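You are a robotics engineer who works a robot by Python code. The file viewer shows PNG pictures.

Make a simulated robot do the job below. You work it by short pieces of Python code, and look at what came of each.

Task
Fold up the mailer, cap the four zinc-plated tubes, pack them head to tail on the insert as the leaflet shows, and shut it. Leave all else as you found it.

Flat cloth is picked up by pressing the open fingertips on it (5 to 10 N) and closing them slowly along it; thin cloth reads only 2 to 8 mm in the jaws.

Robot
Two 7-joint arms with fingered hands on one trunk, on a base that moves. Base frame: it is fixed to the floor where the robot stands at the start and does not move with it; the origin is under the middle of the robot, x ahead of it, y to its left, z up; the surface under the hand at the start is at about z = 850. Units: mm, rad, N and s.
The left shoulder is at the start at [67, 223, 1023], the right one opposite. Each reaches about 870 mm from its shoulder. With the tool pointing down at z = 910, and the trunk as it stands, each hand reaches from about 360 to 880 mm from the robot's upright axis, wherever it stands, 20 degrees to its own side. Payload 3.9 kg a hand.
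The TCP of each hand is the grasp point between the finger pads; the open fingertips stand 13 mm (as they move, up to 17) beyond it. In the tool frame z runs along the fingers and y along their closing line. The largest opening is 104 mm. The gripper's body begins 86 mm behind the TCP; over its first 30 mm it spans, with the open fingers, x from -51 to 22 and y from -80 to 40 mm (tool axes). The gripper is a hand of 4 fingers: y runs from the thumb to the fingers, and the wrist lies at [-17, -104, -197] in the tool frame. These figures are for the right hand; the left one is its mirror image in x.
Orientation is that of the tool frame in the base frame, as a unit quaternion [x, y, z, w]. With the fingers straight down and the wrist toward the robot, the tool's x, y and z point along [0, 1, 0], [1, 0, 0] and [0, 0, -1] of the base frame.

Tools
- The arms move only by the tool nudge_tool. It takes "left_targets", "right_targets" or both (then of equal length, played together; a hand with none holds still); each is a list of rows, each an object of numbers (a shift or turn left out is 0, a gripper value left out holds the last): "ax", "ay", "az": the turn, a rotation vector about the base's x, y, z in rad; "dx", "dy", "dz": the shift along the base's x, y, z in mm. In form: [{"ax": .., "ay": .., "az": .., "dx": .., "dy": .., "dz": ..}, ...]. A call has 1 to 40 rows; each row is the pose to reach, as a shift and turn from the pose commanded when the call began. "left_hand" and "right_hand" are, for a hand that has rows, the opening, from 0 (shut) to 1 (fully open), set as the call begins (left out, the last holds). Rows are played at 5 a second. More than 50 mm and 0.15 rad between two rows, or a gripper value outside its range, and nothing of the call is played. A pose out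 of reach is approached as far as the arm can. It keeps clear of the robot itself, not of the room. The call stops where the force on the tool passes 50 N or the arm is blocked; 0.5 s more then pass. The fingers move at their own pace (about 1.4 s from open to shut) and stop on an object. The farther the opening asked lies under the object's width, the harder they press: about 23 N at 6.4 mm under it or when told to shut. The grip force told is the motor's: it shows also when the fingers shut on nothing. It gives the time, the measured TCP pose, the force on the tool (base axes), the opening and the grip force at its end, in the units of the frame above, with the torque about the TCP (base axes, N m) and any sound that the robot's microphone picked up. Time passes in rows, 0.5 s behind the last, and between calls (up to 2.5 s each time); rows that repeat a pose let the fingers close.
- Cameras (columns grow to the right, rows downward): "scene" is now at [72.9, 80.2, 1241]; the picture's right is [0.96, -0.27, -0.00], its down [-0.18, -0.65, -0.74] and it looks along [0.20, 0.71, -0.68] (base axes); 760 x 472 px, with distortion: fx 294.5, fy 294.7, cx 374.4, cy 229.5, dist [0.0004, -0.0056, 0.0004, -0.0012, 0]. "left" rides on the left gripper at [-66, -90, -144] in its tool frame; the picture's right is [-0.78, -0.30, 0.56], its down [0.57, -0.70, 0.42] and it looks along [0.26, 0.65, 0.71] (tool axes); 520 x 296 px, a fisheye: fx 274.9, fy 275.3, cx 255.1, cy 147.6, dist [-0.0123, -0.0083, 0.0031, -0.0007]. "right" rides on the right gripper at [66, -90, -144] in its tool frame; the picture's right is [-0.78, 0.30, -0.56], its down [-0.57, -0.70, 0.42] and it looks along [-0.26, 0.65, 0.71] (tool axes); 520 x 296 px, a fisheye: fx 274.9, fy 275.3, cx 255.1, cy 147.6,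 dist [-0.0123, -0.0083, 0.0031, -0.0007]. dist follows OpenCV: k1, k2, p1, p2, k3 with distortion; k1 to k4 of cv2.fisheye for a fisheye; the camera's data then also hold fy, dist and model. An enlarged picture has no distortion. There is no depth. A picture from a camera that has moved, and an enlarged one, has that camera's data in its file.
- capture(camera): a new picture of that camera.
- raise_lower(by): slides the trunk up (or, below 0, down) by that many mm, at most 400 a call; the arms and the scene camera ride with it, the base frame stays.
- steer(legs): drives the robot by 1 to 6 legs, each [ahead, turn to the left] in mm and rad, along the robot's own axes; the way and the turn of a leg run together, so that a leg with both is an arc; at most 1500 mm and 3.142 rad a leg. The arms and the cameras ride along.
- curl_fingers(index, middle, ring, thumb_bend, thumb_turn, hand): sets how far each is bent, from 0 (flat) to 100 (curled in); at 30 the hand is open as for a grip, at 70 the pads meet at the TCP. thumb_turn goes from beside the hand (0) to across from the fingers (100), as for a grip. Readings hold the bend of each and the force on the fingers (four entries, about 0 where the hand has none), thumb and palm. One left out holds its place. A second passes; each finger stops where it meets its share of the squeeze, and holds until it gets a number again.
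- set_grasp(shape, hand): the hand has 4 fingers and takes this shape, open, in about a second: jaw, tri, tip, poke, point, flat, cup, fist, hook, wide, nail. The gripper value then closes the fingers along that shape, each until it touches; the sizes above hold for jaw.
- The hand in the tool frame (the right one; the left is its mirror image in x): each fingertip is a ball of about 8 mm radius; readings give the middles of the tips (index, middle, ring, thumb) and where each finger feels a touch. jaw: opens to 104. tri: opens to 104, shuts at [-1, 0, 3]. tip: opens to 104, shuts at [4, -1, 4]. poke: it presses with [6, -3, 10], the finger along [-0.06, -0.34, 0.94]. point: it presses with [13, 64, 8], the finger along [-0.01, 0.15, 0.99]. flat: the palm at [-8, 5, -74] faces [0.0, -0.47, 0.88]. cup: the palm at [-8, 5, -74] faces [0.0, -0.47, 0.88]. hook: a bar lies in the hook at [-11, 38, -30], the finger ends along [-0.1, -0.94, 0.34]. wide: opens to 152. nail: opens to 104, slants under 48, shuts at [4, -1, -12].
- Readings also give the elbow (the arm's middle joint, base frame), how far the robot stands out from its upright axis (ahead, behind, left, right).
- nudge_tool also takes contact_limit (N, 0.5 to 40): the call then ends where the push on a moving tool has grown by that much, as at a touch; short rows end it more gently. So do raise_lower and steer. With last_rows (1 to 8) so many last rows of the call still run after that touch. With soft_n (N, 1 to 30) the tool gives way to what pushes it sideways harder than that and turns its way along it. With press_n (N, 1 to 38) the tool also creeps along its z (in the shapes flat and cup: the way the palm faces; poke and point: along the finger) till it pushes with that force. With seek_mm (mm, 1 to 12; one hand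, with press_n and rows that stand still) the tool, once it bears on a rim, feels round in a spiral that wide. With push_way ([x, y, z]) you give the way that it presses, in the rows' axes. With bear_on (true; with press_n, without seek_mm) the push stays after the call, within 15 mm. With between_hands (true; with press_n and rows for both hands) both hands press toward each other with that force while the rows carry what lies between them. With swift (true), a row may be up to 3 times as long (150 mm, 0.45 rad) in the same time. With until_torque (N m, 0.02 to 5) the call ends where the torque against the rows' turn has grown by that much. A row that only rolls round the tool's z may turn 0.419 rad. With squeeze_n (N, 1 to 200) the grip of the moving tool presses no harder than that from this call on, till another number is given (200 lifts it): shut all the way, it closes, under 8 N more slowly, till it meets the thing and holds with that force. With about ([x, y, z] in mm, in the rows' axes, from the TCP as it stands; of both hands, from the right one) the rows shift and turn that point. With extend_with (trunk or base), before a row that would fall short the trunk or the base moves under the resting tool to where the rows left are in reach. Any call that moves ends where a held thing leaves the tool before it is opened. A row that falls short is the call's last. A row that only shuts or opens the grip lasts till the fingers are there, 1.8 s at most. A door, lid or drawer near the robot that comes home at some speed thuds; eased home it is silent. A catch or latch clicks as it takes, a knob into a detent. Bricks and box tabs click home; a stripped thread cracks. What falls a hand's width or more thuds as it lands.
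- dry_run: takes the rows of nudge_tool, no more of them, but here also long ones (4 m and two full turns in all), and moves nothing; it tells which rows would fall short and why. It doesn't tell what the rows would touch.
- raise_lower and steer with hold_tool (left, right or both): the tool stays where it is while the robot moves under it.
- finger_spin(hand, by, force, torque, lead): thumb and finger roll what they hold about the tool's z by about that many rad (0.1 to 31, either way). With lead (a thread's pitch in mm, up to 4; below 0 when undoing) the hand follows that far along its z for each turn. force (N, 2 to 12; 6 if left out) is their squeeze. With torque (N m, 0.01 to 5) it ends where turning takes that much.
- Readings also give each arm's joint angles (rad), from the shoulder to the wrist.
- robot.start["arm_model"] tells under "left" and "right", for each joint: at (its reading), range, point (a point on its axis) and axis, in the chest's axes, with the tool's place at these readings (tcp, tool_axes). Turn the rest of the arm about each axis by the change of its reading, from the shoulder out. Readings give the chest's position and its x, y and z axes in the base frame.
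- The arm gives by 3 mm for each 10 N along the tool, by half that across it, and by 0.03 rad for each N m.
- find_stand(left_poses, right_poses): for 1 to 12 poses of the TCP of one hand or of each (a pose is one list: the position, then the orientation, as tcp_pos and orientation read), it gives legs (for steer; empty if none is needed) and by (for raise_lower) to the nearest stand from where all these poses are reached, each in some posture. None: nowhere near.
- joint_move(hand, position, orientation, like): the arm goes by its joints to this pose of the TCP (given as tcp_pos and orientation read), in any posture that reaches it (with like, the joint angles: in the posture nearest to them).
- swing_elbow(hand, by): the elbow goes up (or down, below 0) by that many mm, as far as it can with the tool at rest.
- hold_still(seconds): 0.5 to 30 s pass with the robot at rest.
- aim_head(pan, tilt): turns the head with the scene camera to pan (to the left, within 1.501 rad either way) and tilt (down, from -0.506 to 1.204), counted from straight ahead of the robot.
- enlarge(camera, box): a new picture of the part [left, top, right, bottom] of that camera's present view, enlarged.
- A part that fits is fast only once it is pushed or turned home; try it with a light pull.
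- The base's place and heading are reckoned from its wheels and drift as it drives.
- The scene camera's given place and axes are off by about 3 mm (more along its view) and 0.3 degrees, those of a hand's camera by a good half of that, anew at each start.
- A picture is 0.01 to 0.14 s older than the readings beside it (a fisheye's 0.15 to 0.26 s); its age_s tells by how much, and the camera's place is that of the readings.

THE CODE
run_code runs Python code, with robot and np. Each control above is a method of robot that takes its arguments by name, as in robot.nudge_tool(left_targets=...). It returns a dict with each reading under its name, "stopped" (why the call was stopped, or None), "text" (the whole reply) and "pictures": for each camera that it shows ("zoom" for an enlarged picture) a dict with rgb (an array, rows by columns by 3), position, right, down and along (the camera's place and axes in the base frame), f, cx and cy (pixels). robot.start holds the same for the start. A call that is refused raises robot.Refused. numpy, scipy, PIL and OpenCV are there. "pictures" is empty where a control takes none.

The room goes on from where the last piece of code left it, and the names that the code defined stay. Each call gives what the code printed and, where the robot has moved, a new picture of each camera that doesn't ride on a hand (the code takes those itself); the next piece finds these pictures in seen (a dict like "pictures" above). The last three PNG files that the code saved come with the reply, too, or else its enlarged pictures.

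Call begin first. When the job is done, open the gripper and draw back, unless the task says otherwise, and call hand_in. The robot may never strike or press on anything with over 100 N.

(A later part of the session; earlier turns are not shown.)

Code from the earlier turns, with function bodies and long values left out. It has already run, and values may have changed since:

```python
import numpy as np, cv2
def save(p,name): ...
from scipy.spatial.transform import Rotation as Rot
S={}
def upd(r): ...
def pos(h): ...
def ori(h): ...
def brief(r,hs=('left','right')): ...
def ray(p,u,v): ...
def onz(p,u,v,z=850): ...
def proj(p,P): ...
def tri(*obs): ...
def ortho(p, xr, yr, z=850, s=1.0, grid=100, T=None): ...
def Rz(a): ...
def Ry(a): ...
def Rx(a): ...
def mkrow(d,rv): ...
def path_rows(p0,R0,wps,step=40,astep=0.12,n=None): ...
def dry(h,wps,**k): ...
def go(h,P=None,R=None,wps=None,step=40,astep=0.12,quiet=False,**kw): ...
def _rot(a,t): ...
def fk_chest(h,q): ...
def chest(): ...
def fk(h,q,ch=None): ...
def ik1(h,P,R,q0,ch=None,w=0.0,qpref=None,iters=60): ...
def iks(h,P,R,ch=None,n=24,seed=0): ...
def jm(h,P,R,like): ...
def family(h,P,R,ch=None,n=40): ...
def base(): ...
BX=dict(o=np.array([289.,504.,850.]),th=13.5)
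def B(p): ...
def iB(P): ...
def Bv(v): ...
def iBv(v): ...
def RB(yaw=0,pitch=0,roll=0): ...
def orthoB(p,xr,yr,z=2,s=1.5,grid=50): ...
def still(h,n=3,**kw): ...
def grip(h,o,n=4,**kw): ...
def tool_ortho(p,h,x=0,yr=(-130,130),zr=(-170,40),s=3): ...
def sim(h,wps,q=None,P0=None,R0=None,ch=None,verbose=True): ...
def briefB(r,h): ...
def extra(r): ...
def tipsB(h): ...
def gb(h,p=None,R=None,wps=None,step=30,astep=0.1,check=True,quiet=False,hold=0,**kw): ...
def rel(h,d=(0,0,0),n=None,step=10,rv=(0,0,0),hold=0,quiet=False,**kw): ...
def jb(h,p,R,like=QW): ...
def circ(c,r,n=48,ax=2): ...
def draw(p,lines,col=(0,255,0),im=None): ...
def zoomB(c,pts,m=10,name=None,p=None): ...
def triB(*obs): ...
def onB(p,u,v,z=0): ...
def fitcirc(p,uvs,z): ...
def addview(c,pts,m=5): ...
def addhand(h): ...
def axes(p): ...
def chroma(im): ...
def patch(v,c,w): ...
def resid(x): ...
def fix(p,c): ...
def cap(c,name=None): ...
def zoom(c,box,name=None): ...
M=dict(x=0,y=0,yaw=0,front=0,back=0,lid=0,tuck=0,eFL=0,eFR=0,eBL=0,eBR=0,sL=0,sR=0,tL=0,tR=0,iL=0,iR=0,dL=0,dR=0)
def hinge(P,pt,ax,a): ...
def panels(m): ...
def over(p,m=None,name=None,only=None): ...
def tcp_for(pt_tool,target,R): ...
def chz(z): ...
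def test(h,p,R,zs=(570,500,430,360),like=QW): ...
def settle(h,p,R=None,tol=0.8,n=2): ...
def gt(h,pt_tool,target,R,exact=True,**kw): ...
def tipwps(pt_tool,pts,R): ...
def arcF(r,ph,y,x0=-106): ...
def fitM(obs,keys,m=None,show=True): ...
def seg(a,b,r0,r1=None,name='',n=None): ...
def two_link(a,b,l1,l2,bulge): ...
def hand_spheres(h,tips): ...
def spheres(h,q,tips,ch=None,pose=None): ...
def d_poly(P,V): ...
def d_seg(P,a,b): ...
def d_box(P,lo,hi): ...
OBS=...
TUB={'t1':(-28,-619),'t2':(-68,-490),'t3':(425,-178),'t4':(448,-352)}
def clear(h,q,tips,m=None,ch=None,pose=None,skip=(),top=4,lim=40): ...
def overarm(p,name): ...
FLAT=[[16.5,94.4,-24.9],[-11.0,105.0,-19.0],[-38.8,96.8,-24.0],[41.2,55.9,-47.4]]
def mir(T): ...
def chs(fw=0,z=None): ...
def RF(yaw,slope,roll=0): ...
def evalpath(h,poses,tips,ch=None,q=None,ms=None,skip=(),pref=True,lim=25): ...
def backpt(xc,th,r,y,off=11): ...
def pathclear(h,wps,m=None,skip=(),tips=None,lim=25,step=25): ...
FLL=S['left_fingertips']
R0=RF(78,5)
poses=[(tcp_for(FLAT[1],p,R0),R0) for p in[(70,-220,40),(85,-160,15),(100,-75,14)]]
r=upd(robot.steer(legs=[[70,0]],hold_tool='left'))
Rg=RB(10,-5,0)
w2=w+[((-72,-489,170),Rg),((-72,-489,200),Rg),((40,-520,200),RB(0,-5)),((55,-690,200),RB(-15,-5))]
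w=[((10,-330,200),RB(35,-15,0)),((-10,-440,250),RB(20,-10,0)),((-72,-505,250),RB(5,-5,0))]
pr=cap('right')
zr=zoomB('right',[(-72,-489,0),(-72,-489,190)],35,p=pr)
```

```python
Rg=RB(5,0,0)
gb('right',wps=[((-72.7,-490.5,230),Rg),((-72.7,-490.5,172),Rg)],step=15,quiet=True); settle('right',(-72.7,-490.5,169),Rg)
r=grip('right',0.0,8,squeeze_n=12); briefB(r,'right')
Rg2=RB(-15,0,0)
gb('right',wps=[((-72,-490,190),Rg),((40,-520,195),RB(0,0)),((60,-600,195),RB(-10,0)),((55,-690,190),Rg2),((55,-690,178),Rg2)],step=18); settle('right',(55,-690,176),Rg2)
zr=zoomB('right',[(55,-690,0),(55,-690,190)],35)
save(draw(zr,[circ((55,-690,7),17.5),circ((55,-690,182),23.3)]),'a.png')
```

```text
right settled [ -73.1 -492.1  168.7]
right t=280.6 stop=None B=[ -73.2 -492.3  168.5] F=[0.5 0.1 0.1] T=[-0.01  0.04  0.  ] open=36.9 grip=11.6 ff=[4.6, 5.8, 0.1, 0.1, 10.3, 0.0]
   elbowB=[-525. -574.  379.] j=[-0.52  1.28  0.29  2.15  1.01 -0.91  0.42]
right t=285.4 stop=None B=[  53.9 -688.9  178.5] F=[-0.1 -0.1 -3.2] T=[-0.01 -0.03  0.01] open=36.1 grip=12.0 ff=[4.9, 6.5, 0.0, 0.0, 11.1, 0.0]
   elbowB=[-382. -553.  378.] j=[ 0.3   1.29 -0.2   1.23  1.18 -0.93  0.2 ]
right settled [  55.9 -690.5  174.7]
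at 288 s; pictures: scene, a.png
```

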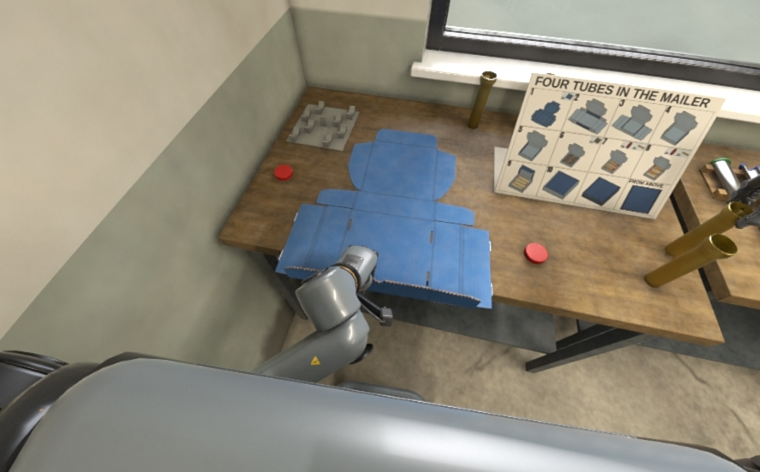

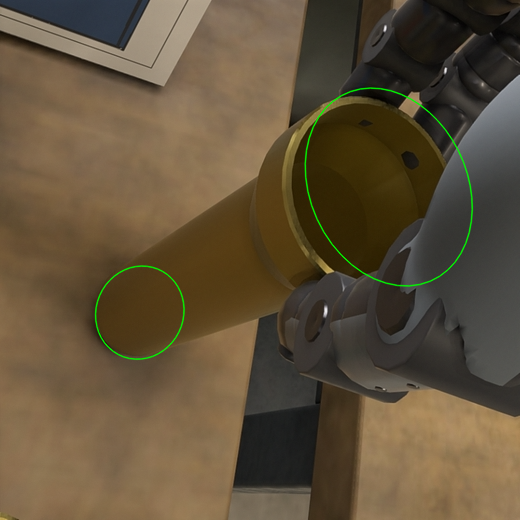

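```python
r=rel('right',(0,0,-12),step=1.2,contact_limit=3)
if r['right_ft_force'][2]<-1: rel('right',(0,0,-0.8),hold=2)
r=grip('right',0.7,6); briefB(r,'right')
rel('right',(0,0,75),step=15)
w=[((20,-560,255),RB(10,-10,0)),((-10,-380,220),RB(40,-20,0))]; pathclear('right',w,M)
gb('right',wps=w)
upd(robot.set_grasp(shape='flat',hand='right')); upd(robot.hold_still(seconds=1.5)); print(S['right_fingertips'])
ps=cap('scene'); z2=zoom('scene',(620,170,760,300),'b.png')
zs=zoomB('scene',[(-280,230,0),(-280,-260,0),(120,230,0),(120,-260,0)],3); M.update(x=-100,y=0,yaw=1); over(zs,name='a.png');
```

```text
right t=289.7 stop=stopped in row 8 (right hand): the force on the tool changed by as much as was asked; the commanded pose now lies on the row's line, as far along as the tool got B=[  55.4 -691.5  169.2] F=[ 0.2 -0.4 -1.3] T=[-0.   -0.02  0.01] open=36.3 grip=12.3 ff=[4.9, 7.6, 0.0, 0.1, 11.8, 0.1]
   elbowB=[-382. -553.  374.] j=[ 0.29  1.27 -0.21  1.22  1.16 -0.91  0.2 ]
  >> stopped in row 8 (right hand): the force on the tool changed by as much as was asked; the commanded pose now lies on the row's line, as far along as the tool got
right t=290.3 stop=None B=[  55.4 -691.5  169.2] F=[-0.3 -0.3 -1.9] T=[-0.02 -0.03 -0.01] open=36.3 grip=12.1 ff=[4.8, 7.6, 0.1, 0.0, 11.9, 0.1]
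   elbowB=[-382. -553.  374.] j=[ 0.29  1.27 -0.21  1.22  1.16 -0.91  0.2 ]
right t=292.7 stop=None B=[  54.9 -690.6  168.2] F=[-0.3 -0.4 -0.1] T=[ 0.    0.02 -0.01] open=72.7 grip=0.0 ff=[0.0, 0.0, 0.0, 0.0, 0.0, 0.1]
   elbowB=[-383. -553.  371.] j=[ 0.29  1.27 -0.21  1.22  1.16 -0.9   0.21]
right t=294.9 stop=None B=[  55.5 -691.3  242.8] F=[ 0.3 -0.2  0.5] T=[ 0.01 -0.    0.02] open=72.7 grip=0.1 ff=[0.0, 0.0, 0.0, 0.0, 0.0, 0.1]
   elbowB=[-382. -563.  404.] j=[ 0.33  1.36 -0.15  1.26  1.21 -1.03  0.21]
  path right margin 0.44 err 0.0 q [-0.2  1.2  0.2  2.1  1.6 -0.8 -0.4] []
right t=297.8 stop=None B=[  -9.2 -380.3  220.5] F=[-0.5  0.  -0.1] T=[ 0.03 -0.01 -0.01] open=72.7 grip=0.1 ff=[0.1, 0.1, 0.0, 0.0, 0.0, 0.0]
   elbowB=[-468. -565.  349.] j=[-0.2   1.19  0.19  2.06  1.56 -0.78 -0.38]
[[16.8, 94.8, -24.0], [-11.0, 105.2, -19.0], [-39.1, 97.3, -24.2], [40.6, 56.1, -47.5]]
at 300 s; pictures: scene, b.png, a.png
```

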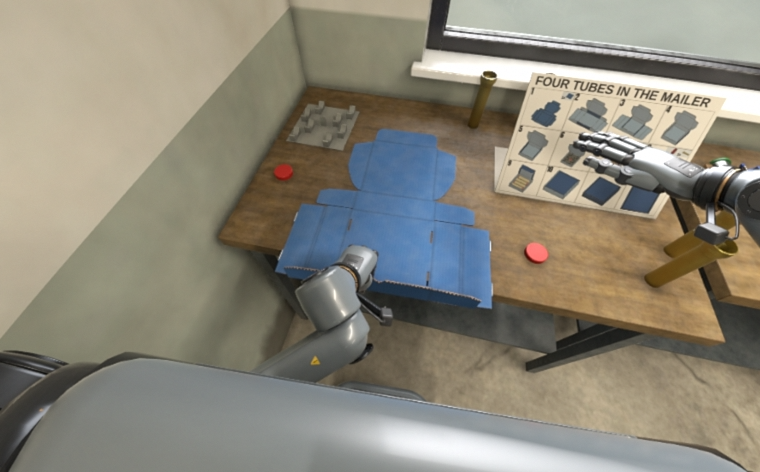

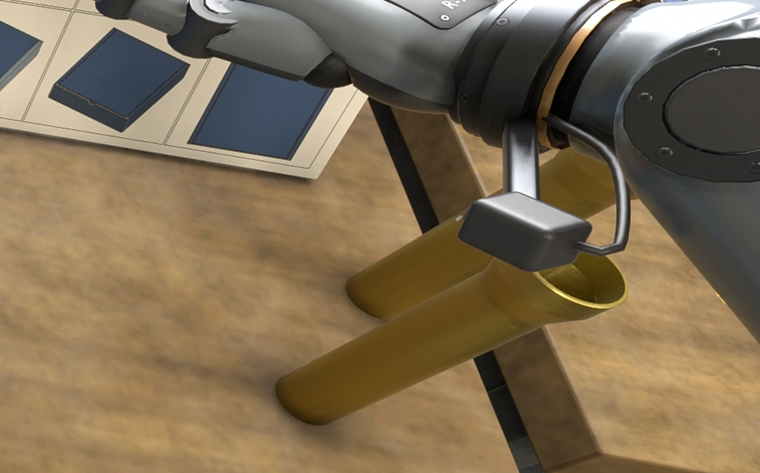

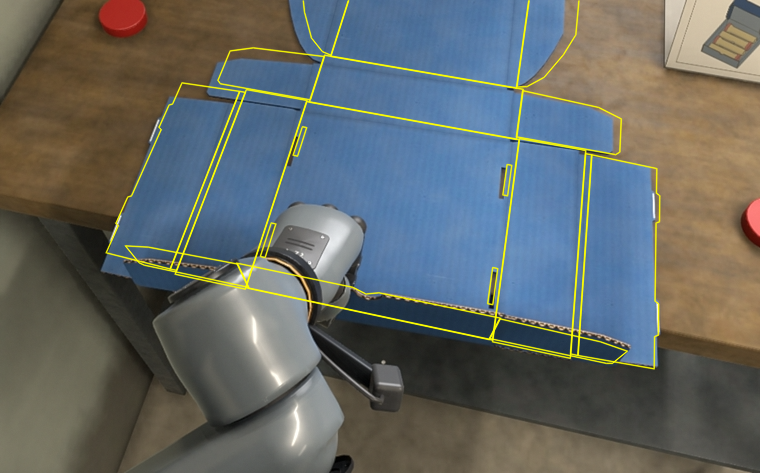

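```python
TUB['t2']=(55,-690)
fitM([(zs,'iR',1,656,368),(zs,'iL',1,103,270),(zs,'iR',10,656,168),(zs,'iL',10,174,99)],['x','y','yaw'])
print('edge',onB(zs,0,186),onB(zs,755,345))
def about(h,pt,rv,n=8,d=(0,0,0),hold=2,**kw):
    P0=pos(h); c=B(pt); rv=Bv(rv); rows=[mkrow(Rot.from_rotvec(rv*t).apply(P0-c)+c-P0+Bv(d)*t,rv*t) for t in np.linspace(0,1,n+1)[1:]]
    rows+=[rows[-1]]*hold
    r=upd(robot.nudge_tool(**{h+'_targets':rows},**kw)); briefB(r,h); extra(r); return r
r=about('left',(-168,0,0),(0,np.radians(-14),0),n=10)
zs=zoomB('scene',[(-280,230,0),(-280,-260,0),(320,230,100),(320,-260,100)],3); over(zs,name='a.png'); cap('right','b.png');
```

```text
{'x': -109.3, 'y': -1.1, 'yaw': 3.1} res [ 3.1  1.6 -0.2  0.9 -2.8 -0.3 -0.7 -3.8]
edge [-165.16   383.553    0.   ] [-157.122 -340.114    0.   ]
left t=302.7 stop=None B=[-229.1   25.5   36.7] F=[0.4 0.4 2.4] T=[-0.01  0.02 -0.05] open=0.0 grip=12.2 ff=[8.0, 2.0, 2.4, 0.0, 11.9, 0.0]
   elbowB=[-651.  261.  206.] j=[-0.44  0.54 -0.91  2.18 -0.82 -0.89  1.07]
at 303 s; pictures: scene, a.png, b.png
```

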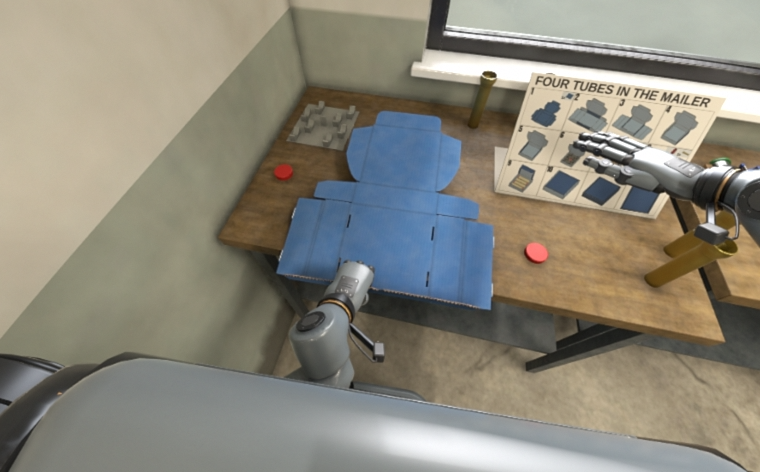

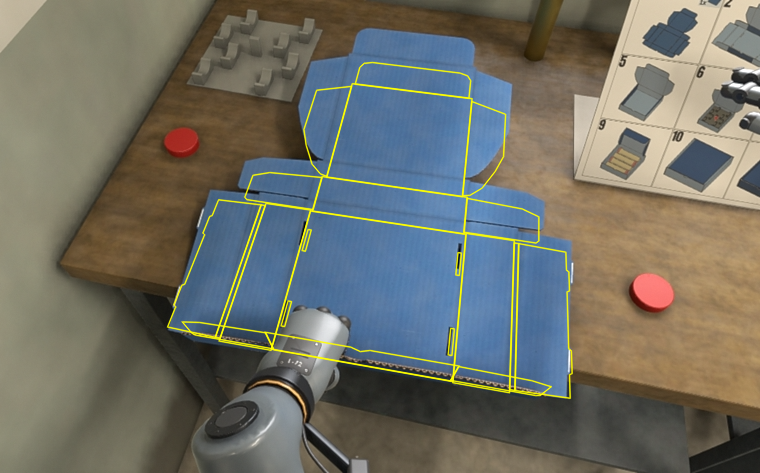

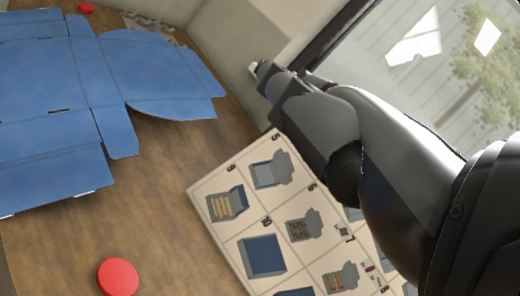

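```python
_pan=panels
def panels(m):
    out=_pan(dict(m,pitch=0))
    if m.get('tilt'):
        for k in out: out[k]=hinge(out[k],(-161,0,0),(0.02,-1,0),m['tilt'])
    return out
M['tilt']=8
fitM([(zs,'iR',1,571,397),(zs,'iL',1,167,330),(zs,'iR',10,571,241),(zs,'iL',10,210,190),(zs,'dR',5,512,84),(zs,'dL',5,314,61),(zs,'tuck',7,475,63),(zs,'back',1,327,160),(zs,'back',2,470,182)],['x','y','yaw','tilt','back'])
zr=zoom('right',(0,20,260,230)); over(zr,name='b.png'); over(zs,name='a.png')
P=panels(M); print(P['eBR'],P['back'],P['dR'])
```

```text
{'x': -107.6, 'y': -1.5, 'yaw': 3.4, 'tilt': 9.0, 'back': 0.0} res [-2.2  0.   3.2 -0.8  0.6 -0.1  4.3  0.5  2.  -0.8 -1.7 -0.6  0.   2.1 -7.2  1.4  1.  -0.6]
[[   8.818 -104.683   28.59 ]
 [  69.946 -101.021   38.283]
 [  69.781 -182.174   38.   ]
 [  61.333 -206.723   36.584]
 [  18.938 -209.263   29.862]
 [  14.759 -205.506   29.212]] [[  -7.11   115.254   26.764]
 [  58.948  119.211   37.239]
 [  71.947 -101.402   38.599]
 [   5.89  -105.359   28.124]] [[  73.003  -94.126   38.789]
 [  76.59  -104.63    39.324]
 [  94.351 -120.596   42.087]
 [ 131.889 -136.379   47.982]
 [ 165.102 -145.91    53.212]
 [ 258.765 -140.3     68.065]
 [ 275.613  -81.989   70.918]]
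at 303 s; pictures: b.png, a.png
```

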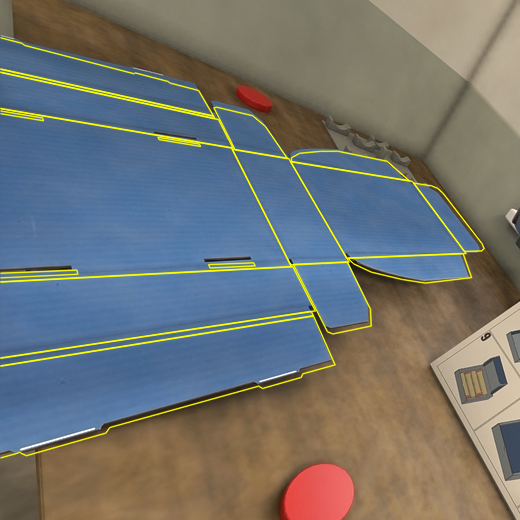

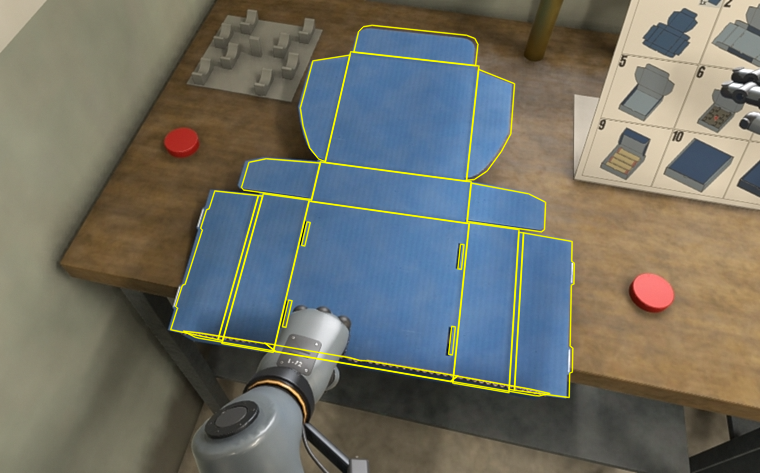

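```python
r=about('left',(-161,0,0),(0,np.radians(-5),0),n=4); M['tilt']=13.5
OBS['cap1']=lambda P:d_seg(P,(-33,-352,-8),(-33,-352,-7))-28
print('cap1',onB(zs,652,290,16))
R0=RF(72,8); R1=RF(80,4)
w=tipwps(FLAT[1],[(70,-235,90),(75,-235,24)],R0)+tipwps(FLAT[1],[(90,-170,17),(112,-65,15)],R1)
pathclear('right',w[:2],M); pathclear('right',w,M)
```

```text
left t=304.0 stop=None B=[-232.5   27.    30.6] F=[-0.9  0.3  2.1] T=[ 0.02 -0.   -0.04] open=0.0 grip=12.3 ff=[7.7, 2.2, 2.4, 0.0, 11.8, 0.0]
   elbowB=[-664.  261.  215.] j=[-0.49  0.55 -0.89  2.12 -1.   -0.78  1.22]
cap1 [ -35.254 -354.175   16.   ]
  path right margin 0.51 err 0.0 q [ 0.5  0.7 -0.3  0.9  1.8 -1.2 -1.6] [(16, 'cap1', 'thumb'), (16, 'iR', 'thumb_t'), (16, 'table', 'middle_t'), (20, 'eBR', 'index_t')]
  path right margin 0.43 err 0.075 q [ 0.8  0.3 -0.1  0.5  1.6 -1.2 -1.8] [(-8, 'eBR', 'index'), (-2, 'back', 'index'), (2, 'dR', 'index'), (2, 'iR', 'thumb_t'), (2, 'lid', 'index'), (9, 'sR', 'thumb')]
at 304 s; pictures: scene
```

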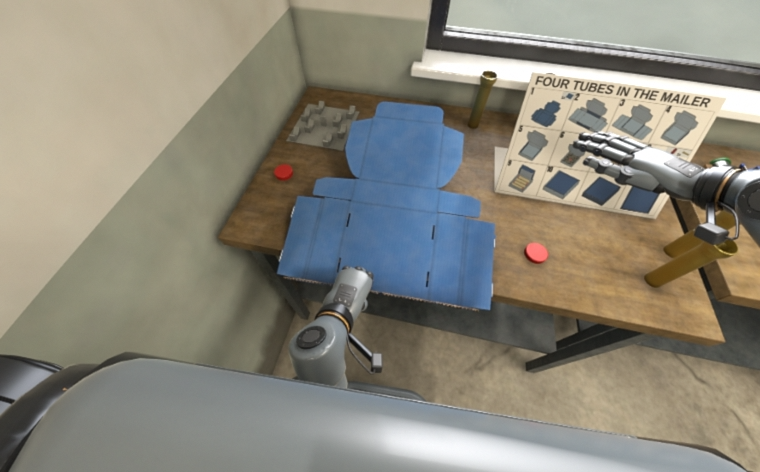

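```python
r=upd(robot.steer(legs=[[45,0]],hold_tool='left')); print(r['stopped'],base()); briefB(r,'left')
r=upd(robot.raise_lower(by=-10,hold_tool='left'))
w=tipwps(FLAT[1],[(70,-240,90),(75,-240,24)],R0); pathclear('right',w,M)
gb('right',wps=w,step=20)
w=tipwps(FLAT[1],[(92,-170,17),(112,-65,15)],R1); pathclear('right',w,M)
cap('right','b.png');
```

```text
None [-205.3    317.9      0.326]
left t=305.7 stop=None B=[-232.3   25.8   29.7] F=[-0.6  0.6  3.1] T=[-0.02 -0.04 -0.03] open=0.0 grip=12.0 ff=[8.0, 2.1, 2.0, 0.0, 11.9, 0.0]
   elbowB=[-652.  271.  238.] j=[-0.61  0.6  -0.92  2.15 -1.17 -0.75  1.34]
  path right margin 0.5 err 0.0 q [ 0.2  0.7 -0.2  1.2  1.8 -1.1 -1.5] [(15, 'cap1', 'thumb'), (16, 'table', 'middle_t'), (21, 'iR', 'thumb_t'), (25, 'eBR', 'index_t')]
right t=309.7 stop=None B=[  36.9 -320.6  -36.3] F=[0.9 0.5 0. ] T=[-0.   -0.02  0.01] open=0.0 grip=0.0 ff=[0.0, 0.0, 0.0, 0.0, 0.1, 0.1]
   elbowB=[-330. -465.  235.] j=[ 0.25  0.73 -0.21  1.22  1.82 -1.15 -1.51]
  path right margin 0.75 err 0.0 q [ 0.6  0.4 -0.4  0.9  1.7 -1.1 -1.6] [(2, 'eBR', 'index'), (6, 'table', 'thumb'), (8, 'cap1', 'cam'), (8, 'dR', 'index'), (9, 'iR', 'thumb_t'), (10, 'back', 'index')]
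at 310 s; pictures: scene, b.png
```

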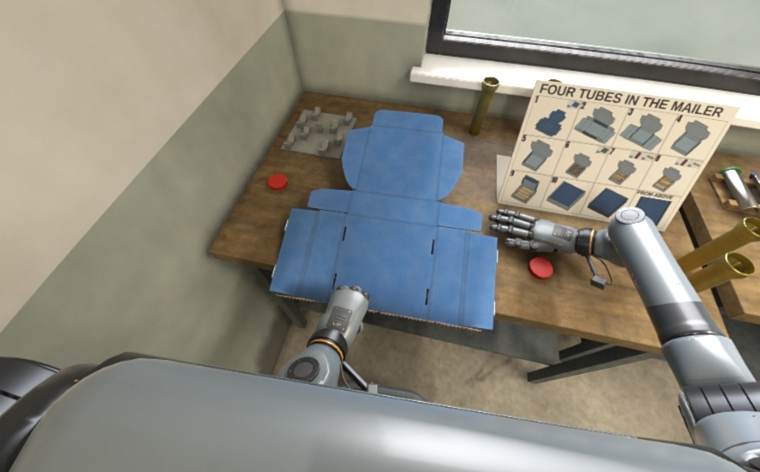

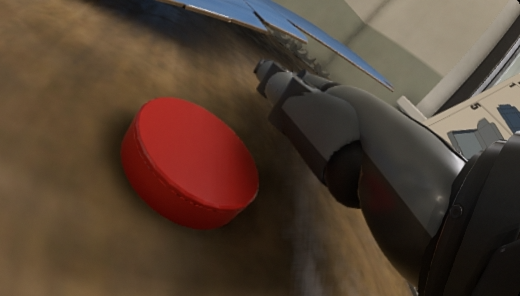

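```python
gb('right',wps=w,step=12,contact_limit=4); print(tipsB('right'))
r=about('left',(-161,0,0),(0,np.radians(8),0),n=6); briefB(r,'right')
zs=zoomB('scene',[(-280,230,0),(-280,-300,0),(320,230,100),(320,-300,100)],3); M['tilt']=7; over(zs,name='a.png'); cap('right','b.png');
```

```text
right t=317.4 stop=None B=[  84.9 -147.8  -45.8] F=[-0.8  0.4  0.9] T=[-0.01  0.02  0.02] open=0.0 grip=0.1 ff=[0.0, 0.1, 0.1, 0.0, 0.0, 0.1]
   elbowB=[-249. -367.  230.] j=[ 0.56  0.44 -0.37  0.92  1.74 -1.11 -1.56]
[[  81.514  -71.125   17.078]
 [ 110.9    -64.61    17.07 ]
 [ 136.936  -78.742   18.282]
 [  50.224 -111.356   21.425]]
left t=319.1 stop=None B=[-227.1   26.5   40.2] F=[-0.8  0.8  0.4] T=[0.01 0.01 0.05] open=0.0 grip=12.2 ff=[9.0, 2.4, 0.7, 0.0, 12.2, 0.1]
   elbowB=[-640.  264.  219.] j=[-0.55  0.57 -0.95  2.29 -0.84 -0.92  1.03]
right t=319.1 stop=None B=[  85.2 -148.   -45.4] F=[ 0.5  0.1 -0.3] T=[-0.    0.04  0.01] open=0.0 grip=0.1 ff=[0.0, 0.6, 0.0, 0.0, 0.0, 0.2]
   elbowB=[-249. -367.  230.] j=[ 0.56  0.44 -0.37  0.93  1.74 -1.11 -1.56]
at 319 s; pictures: scene, a.png, b.png
```

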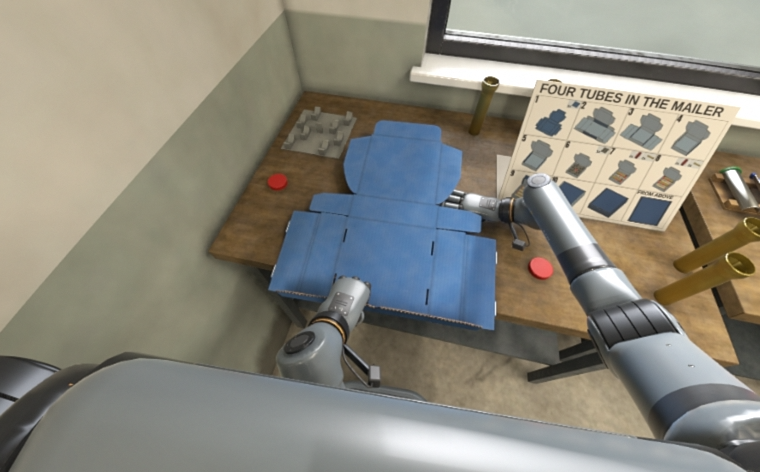

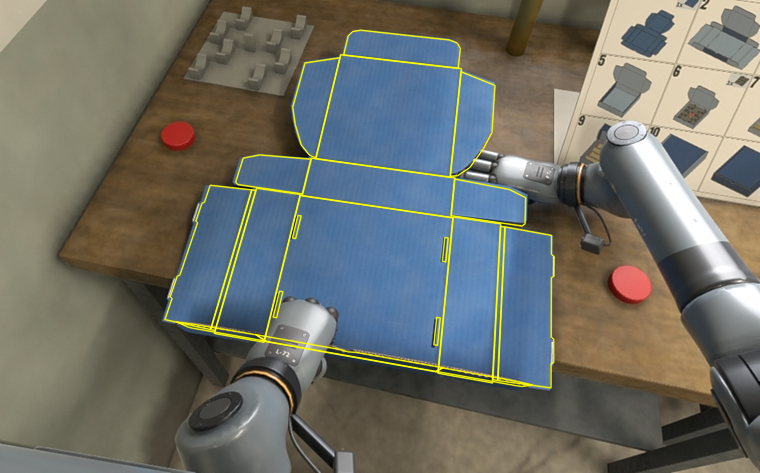

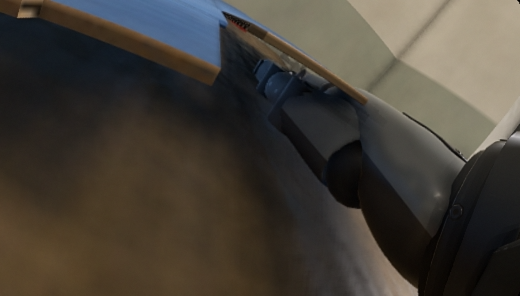

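```python
r=grip('left',0.45,5); briefB(r,'left')
w=[((-222,26,95),RB(0,-28,0)),((-150,5,130),RB(-8,-20,0))]; pathclear('left',w,M)
Rl=RF(-10,36); w2=tipwps(FLL[1],[(-60,-35,90),(-60,-35,35)],Rl); pathclear('left',w+w2,M,tips=FLL)
```

```text
left t=321.6 stop=None B=[-227.2   26.5   40. ] F=[ 0.2 -0.5 -0.1] T=[-0.02  0.05  0.  ] open=46.6 grip=0.0 ff=[0.0, 0.1, 0.0, 0.0, 0.0, 0.1]
   elbowB=[-640.  264.  219.] j=[-0.55  0.57 -0.95  2.29 -0.84 -0.92  1.03]
  path left margin 0.12 err 0.0 q [-0.3  0.4 -0.9  2.4 -0.6 -1.1  0.7] [(8, 'front', 'thumb_t')]
  path left margin 0.12 err 0.0 q [-0.2  0.2 -0.9  2.1 -0.3 -1.4  0.6] [(11, 'floor', 'middle_t')]
at 322 s; pictures: scene
```

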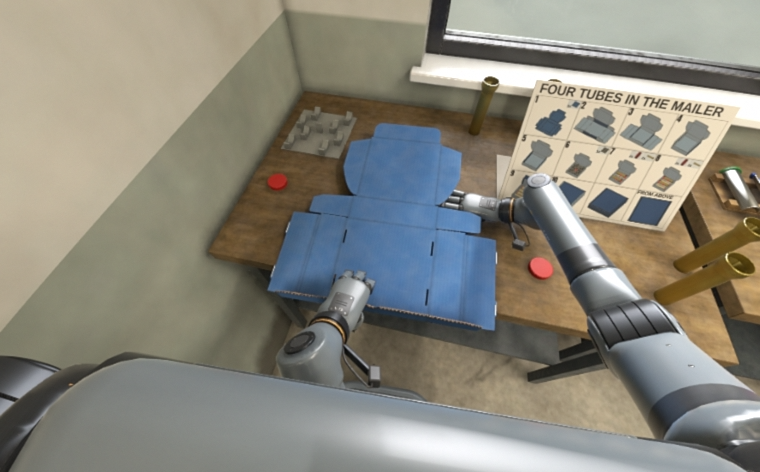

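```python
w=[((-222,22,92),RB(0,-36,0)),((-130,-20,105),RB(-8,-22,0))]; pathclear('left',w,M)
gb('left',wps=w,step=15)
upd(robot.set_grasp(shape='flat',hand='left')); upd(robot.hold_still(seconds=1.5))
gb('left',wps=tipwps(FLL[1],[(-60,-35,70),(-60,-35,30)],Rl),step=15)
r=still('left',12,press_n=16,push_way=[0,0,-1],bear_on=True); briefB(r,'left'); briefB(r,'right'); print(tipsB('left'),tipsB('right'))
zs=zoomB('scene',[(-280,230,0),(-280,-300,0),(320,230,100),(320,-300,100)],3); M['tilt']=0; M['back']=14; over(zs,name='a.png');
```

```text
path left margin 0.24 err 0.0 q [-0.3  0.3 -0.9  2.2 -0.7 -1.   0.8] [(3, 'front', 'thumb_t')]
left t=324.4 stop=None B=[-129.5  -19.   107.2] F=[-0.4 -0.6  1.1] T=[-0.02 -0.01 -0.01] open=47.0 grip=0.1 ff=[0.1, 0.0, 0.0, 0.0, 0.0, 0.1]
   elbowB=[-563.  223.  169.] j=[-0.29  0.35 -0.93  2.24 -0.7  -0.98  0.8 ]
left t=329.0 stop=None B=[-167.   -27.3   20.5] F=[0.1 1.  1.2] T=[ 0.04 -0.02  0.02] open=96.1 grip=0.1 ff=[0.0, 0.3, 0.1, 0.0, 0.1, 0.1]
   elbowB=[-520.  202.  156.] j=[-0.16  0.25 -0.91  2.11 -0.28 -1.37  0.62]
left t=331.9 stop=None B=[-163.4  -29.2   -7.6] F=[-0.3  1.8 11.5] T=[-0.11 -1.25  0.19] open=96.1 grip=0.1 ff=[0.1, 11.4, 0.0, 0.0, 0.0, 0.0]
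   elbowB=[-529.  208.  157.] j=[-0.19  0.27 -0.92  2.04 -0.33 -1.24  0.67]
right t=331.9 stop=None B=[  85.3 -150.1  -47.5] F=[ 0.9 -2.5 -7.1] T=[-0.16 -0.22  0.03] open=0.0 grip=0.1 ff=[0.0, 0.3, 0.0, 0.0, 6.3, 0.0]
   elbowB=[-249. -367.  230.] j=[ 0.56  0.44 -0.37  0.92  1.74 -1.1  -1.57]
[[ -71.693  -63.175   10.952]
 [ -55.327  -37.074    6.486]
 [ -60.265   -7.401    9.412]
 [-112.615  -80.124   35.402]] [[  82.205  -71.926   16.35 ]
 [ 111.187  -65.896   16.736]
 [ 135.112  -83.571    8.638]
 [  50.626 -113.438   17.977]]
at 333 s; pictures: scene, a.png
```

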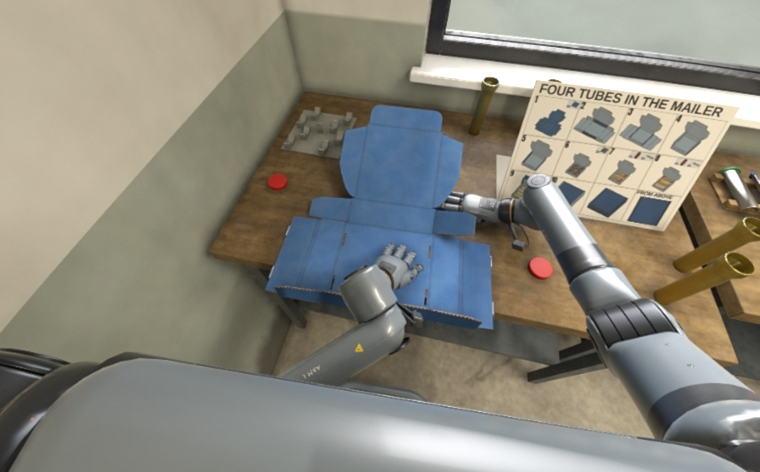

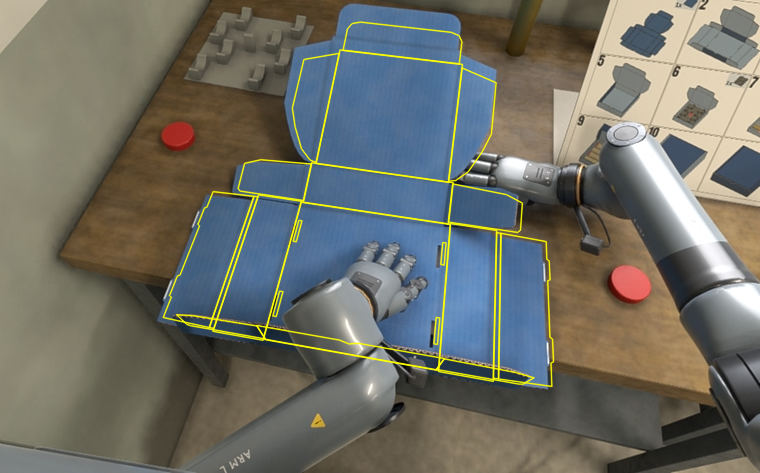

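```python
r=still('left',8,press_n=17,push_way=[0,0,-1],bear_on=True); briefB(r,'left')
def m2B(p,m=None): m=m or M; return Rz(m['yaw']).apply(np.array(p,float))+[m['x'],m['y'],0]
def sweep(plan): return [(tcp_for(FLAT[0],m2B(backpt(109.5,t,r,-78,off=12)),RF(yw,sl)),RF(yw,sl)) for t,r,yw,sl in plan]
w=sweep([(25,84,82,5),(35,88,85,7),(50,90,92,10),(70,90,98,14)]); pathclear('right',w,None)
r=gb('right',wps=w,step=7,astep=0.04,hold=2); briefB(r,'left'); print(tipsB('right'))
zs=zoomB('scene',[(-280,230,0),(-280,-300,0),(100,230,300),(100,-300,300)],3); M['back']=72; over(zs,name='a.png');
```

```text
left t=334.7 stop=None B=[-162.2  -28.8   -9.7] F=[-1.1  1.  17.6] T=[-0.12 -1.88  0.17] open=96.1 grip=0.2 ff=[0.0, 17.4, 0.0, 0.0, 0.1, 0.1]
   elbowB=[-530.  207.  160.] j=[-0.2   0.28 -0.92  2.03 -0.36 -1.2   0.68]
  path right margin 0.65 err 0.0 q [ 0.7  0.5 -0.5  1.1  1.7 -1.4 -1.4] [(13, 'table', 'index_t')]
right t=338.4 stop=None B=[  75.4 -150.2   32.7] F=[ 0.7 -0.8 -2.8] T=[-0.08  0.04 -0.04] open=0.0 grip=0.1 ff=[3.6, 0.1, 0.1, 0.0, 1.7, 0.0]
   elbowB=[-224. -379.  263.] j=[ 0.68  0.54 -0.47  1.1   1.66 -1.36 -1.42]
left t=338.4 stop=None B=[-162.6  -27.8   -9.6] F=[ 0.7  2.3 17.7] T=[-0.14 -1.89  0.18] open=96.1 grip=0.1 ff=[0.0, 17.8, 0.1, 0.0, 0.0, 0.0]
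   elbowB=[-532.  209.  157.] j=[-0.2   0.28 -0.92  2.03 -0.36 -1.2   0.68]
[[  46.763  -67.797   83.307]
 [  73.07   -53.032   79.479]
 [ 101.897  -61.342   76.37 ]
 [  30.173 -115.222   93.577]]
at 338 s; pictures: scene, a.png
```

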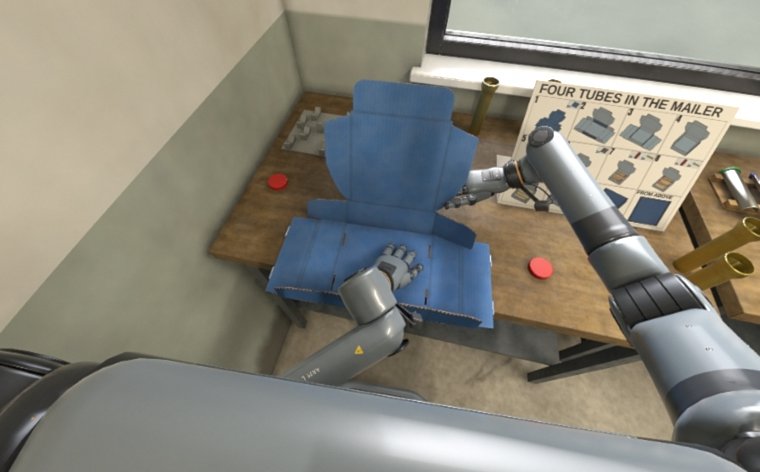

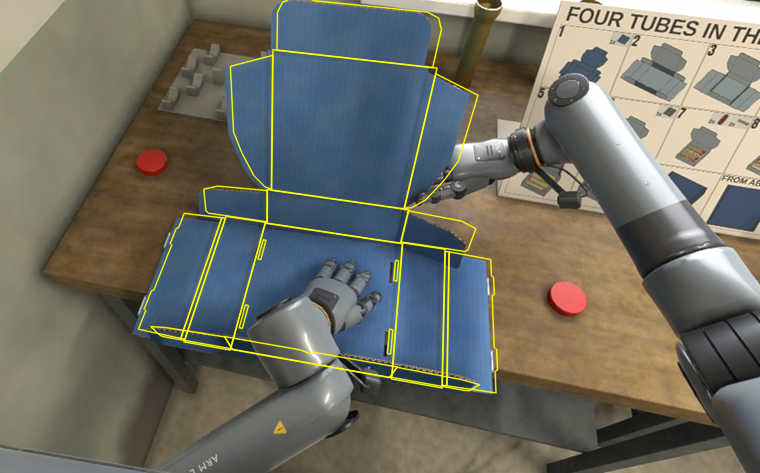

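```python
w=sweep([(90,88,102,22),(110,85,103,30)]); pathclear('right',w,None)
r=gb('right',wps=w,step=7,astep=0.04,hold=2); briefB(r,'left'); print(tipsB('right'))
zs=zoomB('scene',[(-280,230,0),(-280,-300,0),(100,230,300),(-100,-300,350)],3); M['back']=112; over(zs,name='a.png');
w=sweep([(122,82,103,33),(134,80,103,35)]); pathclear('right',w,None)
r=gb('right',wps=w,step=5,astep=0.04,hold=2); briefB(r,'left'); print(tipsB('right'))
zs=zoomB('scene',[(-280,230,0),(-280,-300,0),(100,230,100),(-200,-300,300)],3); M['back']=135; over(zs,name='b.png'); cap('right','c.png');
```

```text
path right margin 0.62 err 0.0 q [ 0.6  0.7 -0.6  1.6  1.5 -1.4 -1.1] []
right t=341.3 stop=None B=[  28.9 -163.5   64. ] F=[ 8.2 -3.   2.8] T=[ 0.75  0.34 -0.77] open=0.0 grip=0.0 ff=[11.0, 0.1, 0.0, 0.0, 5.7, 0.0]
   elbowB=[-247. -430.  266.] j=[ 0.59  0.71 -0.58  1.56  1.5  -1.37 -1.11]
left t=341.3 stop=None B=[-162.5  -28.9   -5.8] F=[-3.3  2.8 19.7] T=[-0.19 -2.    0.3 ] open=96.1 grip=0.0 ff=[0.0, 18.7, 0.1, 0.0, 0.1, 0.1]
   elbowB=[-533.  209.  161.] j=[-0.2   0.28 -0.92  2.04 -0.37 -1.21  0.68]
[[  -7.085  -72.111   93.822]
 [  18.563  -58.233   85.088]
 [  47.938  -65.069   85.204]
 [ -22.094 -118.479  112.274]]
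  path right margin 0.63 err 0.0 q [ 0.5  0.8 -0.6  1.7  1.4 -1.4 -1. ] []
right t=343.8 stop=None B=[   2.  -164.3   63.6] F=[14.4 -5.8 21.9] T=[ 2.44  1.14 -1.31] open=0.0 grip=0.1 ff=[29.4, 0.0, 0.1, 0.0, 4.8, 0.0]
   elbowB=[-259. -444.  267.] j=[ 0.54  0.75 -0.6   1.69  1.45 -1.37 -1.03]
left t=343.8 stop=None B=[-163.7  -29.7   -1.2] F=[-1.7  2.7 18.3] T=[-0.16 -1.94  0.24] open=96.1 grip=0.0 ff=[0.0, 18.0, 0.0, 0.0, 0.0, 0.0]
   elbowB=[-533.  209.  161.] j=[-0.2   0.28 -0.92  2.05 -0.36 -1.22  0.68]
[[ -35.863  -69.689   90.32 ]
 [  -9.103  -58.119   78.889]
 [  19.487  -63.282   80.139]
 [ -50.794 -116.822  107.894]]
at 344 s; pictures: scene, a.png, b.png, c.png
```

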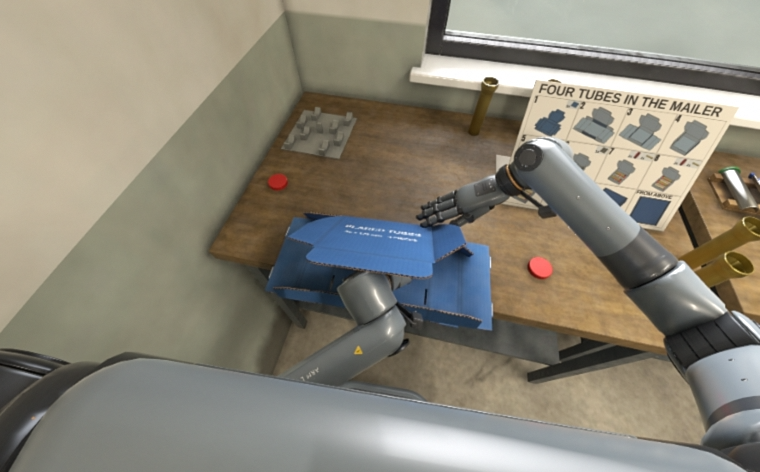

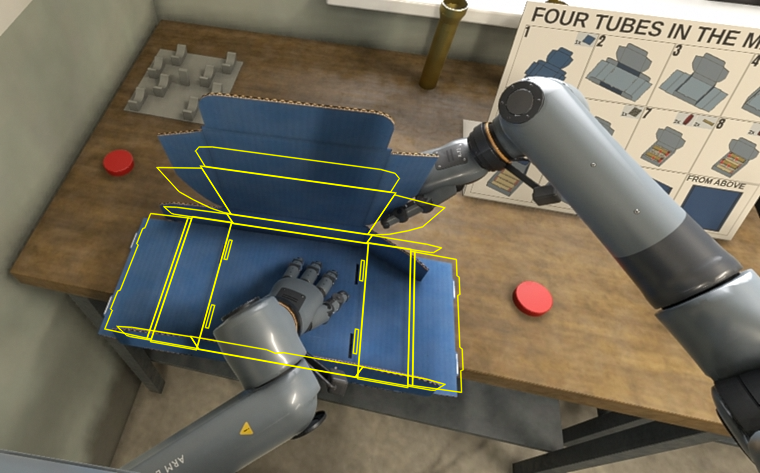

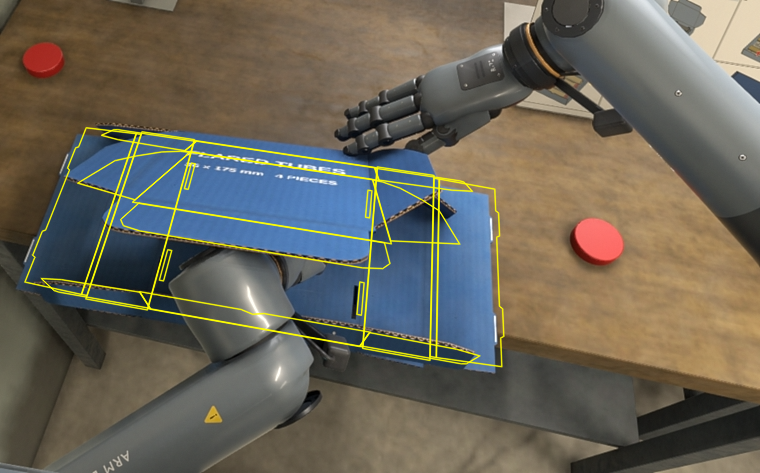

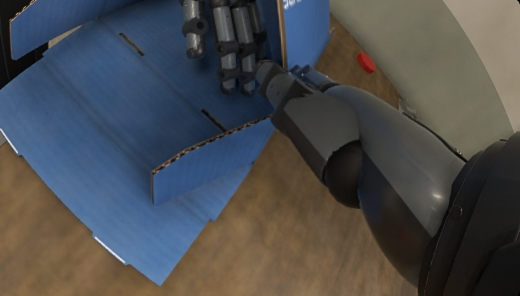

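```python
w=sweep([(122,84,103,33),(110,86,103,30),(90,88,102,22),(70,90,98,14),(55,92,94,12)])
r=gb('right',wps=w,step=8,astep=0.04,hold=3); briefB(r,'left'); print(tipsB('right'))
zs=zoomB('scene',[(-280,230,0),(-280,-300,0),(100,230,300),(100,-300,300)],3); M['back']=70; over(zs,name='a.png'); cap('right','c.png');
```

```text
right t=347.9 stop=None B=[  83.3 -150.6    5.2] F=[ 2.6 -2.7  5.6] T=[0.33 0.36 0.04] open=0.0 grip=0.1 ff=[0.1, 0.0, 0.0, 0.0, 5.5, 0.0]
   elbowB=[-216. -364.  265.] j=[ 0.71  0.5  -0.51  1.    1.63 -1.31 -1.45]
left t=347.9 stop=None B=[-165.3  -29.    -9.3] F=[-2.5  1.6 16.9] T=[-0.15 -1.8   0.23] open=96.1 grip=0.0 ff=[0.1, 16.5, 0.0, 0.0, 0.0, 0.1]
   elbowB=[-533.  209.  161.] j=[-0.2   0.28 -0.92  2.03 -0.36 -1.21  0.68]
[[  57.624  -66.691   50.689]
 [  83.421  -51.673   48.109]
 [ 111.367  -59.546   46.493]
 [  38.308 -112.85    64.466]]
at 348 s; pictures: scene, a.png, c.png
```

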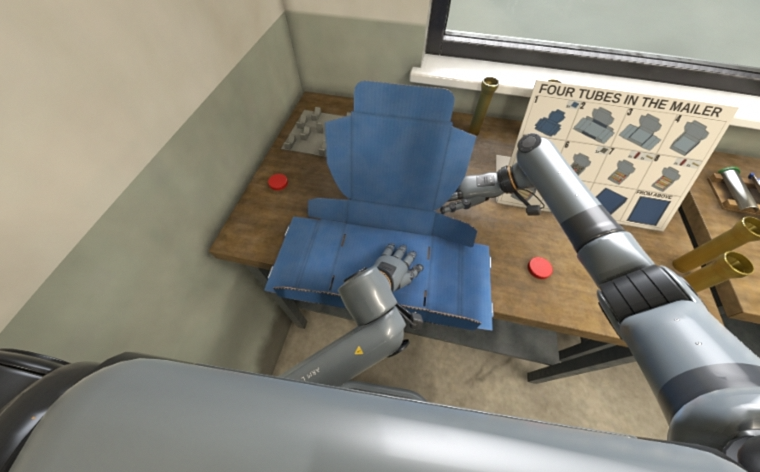

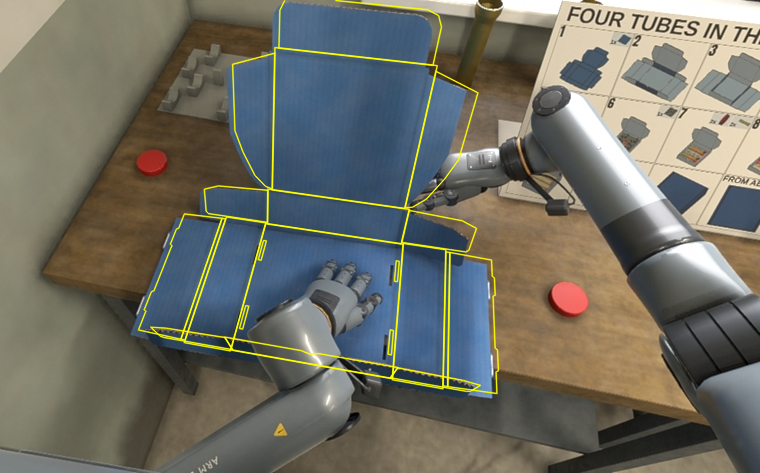

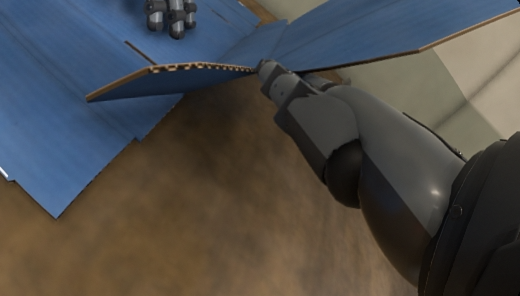

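```python
rel('right',(14,-12,6),step=5,hold=2)
rel('right',(10,-45,10),step=8,hold=2)
w=[((60,-270,90),RF(85,20))]; pathclear('right',w,M); gb('right',wps=w,step=12)
zs=zoomB('scene',[(-280,230,0),(-280,-300,0),(200,230,300),(200,-300,300)],3); over(zs,name='a.png'); pr=cap('right'); zr=zoom('right',(0,0,300,260)); over(zr,name='c.png');
```

```text
right t=350.1 stop=None B=[  98.5 -161.9    7.4] F=[-0.4  0.6  0. ] T=[-0.02  0.   -0.04] open=0.0 grip=0.0 ff=[0.1, 0.0, 0.1, 0.0, 0.0, 0.0]
   elbowB=[-199. -358.  276.] j=[ 0.77  0.48 -0.5   0.88  1.64 -1.34 -1.52]
right t=351.8 stop=None B=[ 106.6 -209.2   18.4] F=[-0.1  0.2  0.2] T=[-0.03 -0.05  0.  ] open=0.0 grip=0.0 ff=[0.1, 0.1, 0.0, 0.1, 0.0, 0.1]
   elbowB=[-196. -365.  289.] j=[ 0.8   0.52 -0.46  0.78  1.66 -1.41 -1.6 ]
  path right margin 0.62 err 0.001 q [ 0.5  0.8 -0.3  1.5  1.7 -1.3 -1.1] [(15, 'dR', 'index_t'), (25, 'eBR', 'thumb_t')]
right t=354.1 stop=None B=[  62.5 -266.6   92. ] F=[0.4 0.2 0.1] T=[0.   0.02 0.04] open=0.0 grip=0.1 ff=[0.1, 0.0, 0.0, 0.0, 0.0, 0.0]
   elbowB=[-277. -479.  284.] j=[ 0.48  0.86 -0.36  1.49  1.7  -1.31 -1.14]
at 354 s; pictures: scene, a.png, c.png
```

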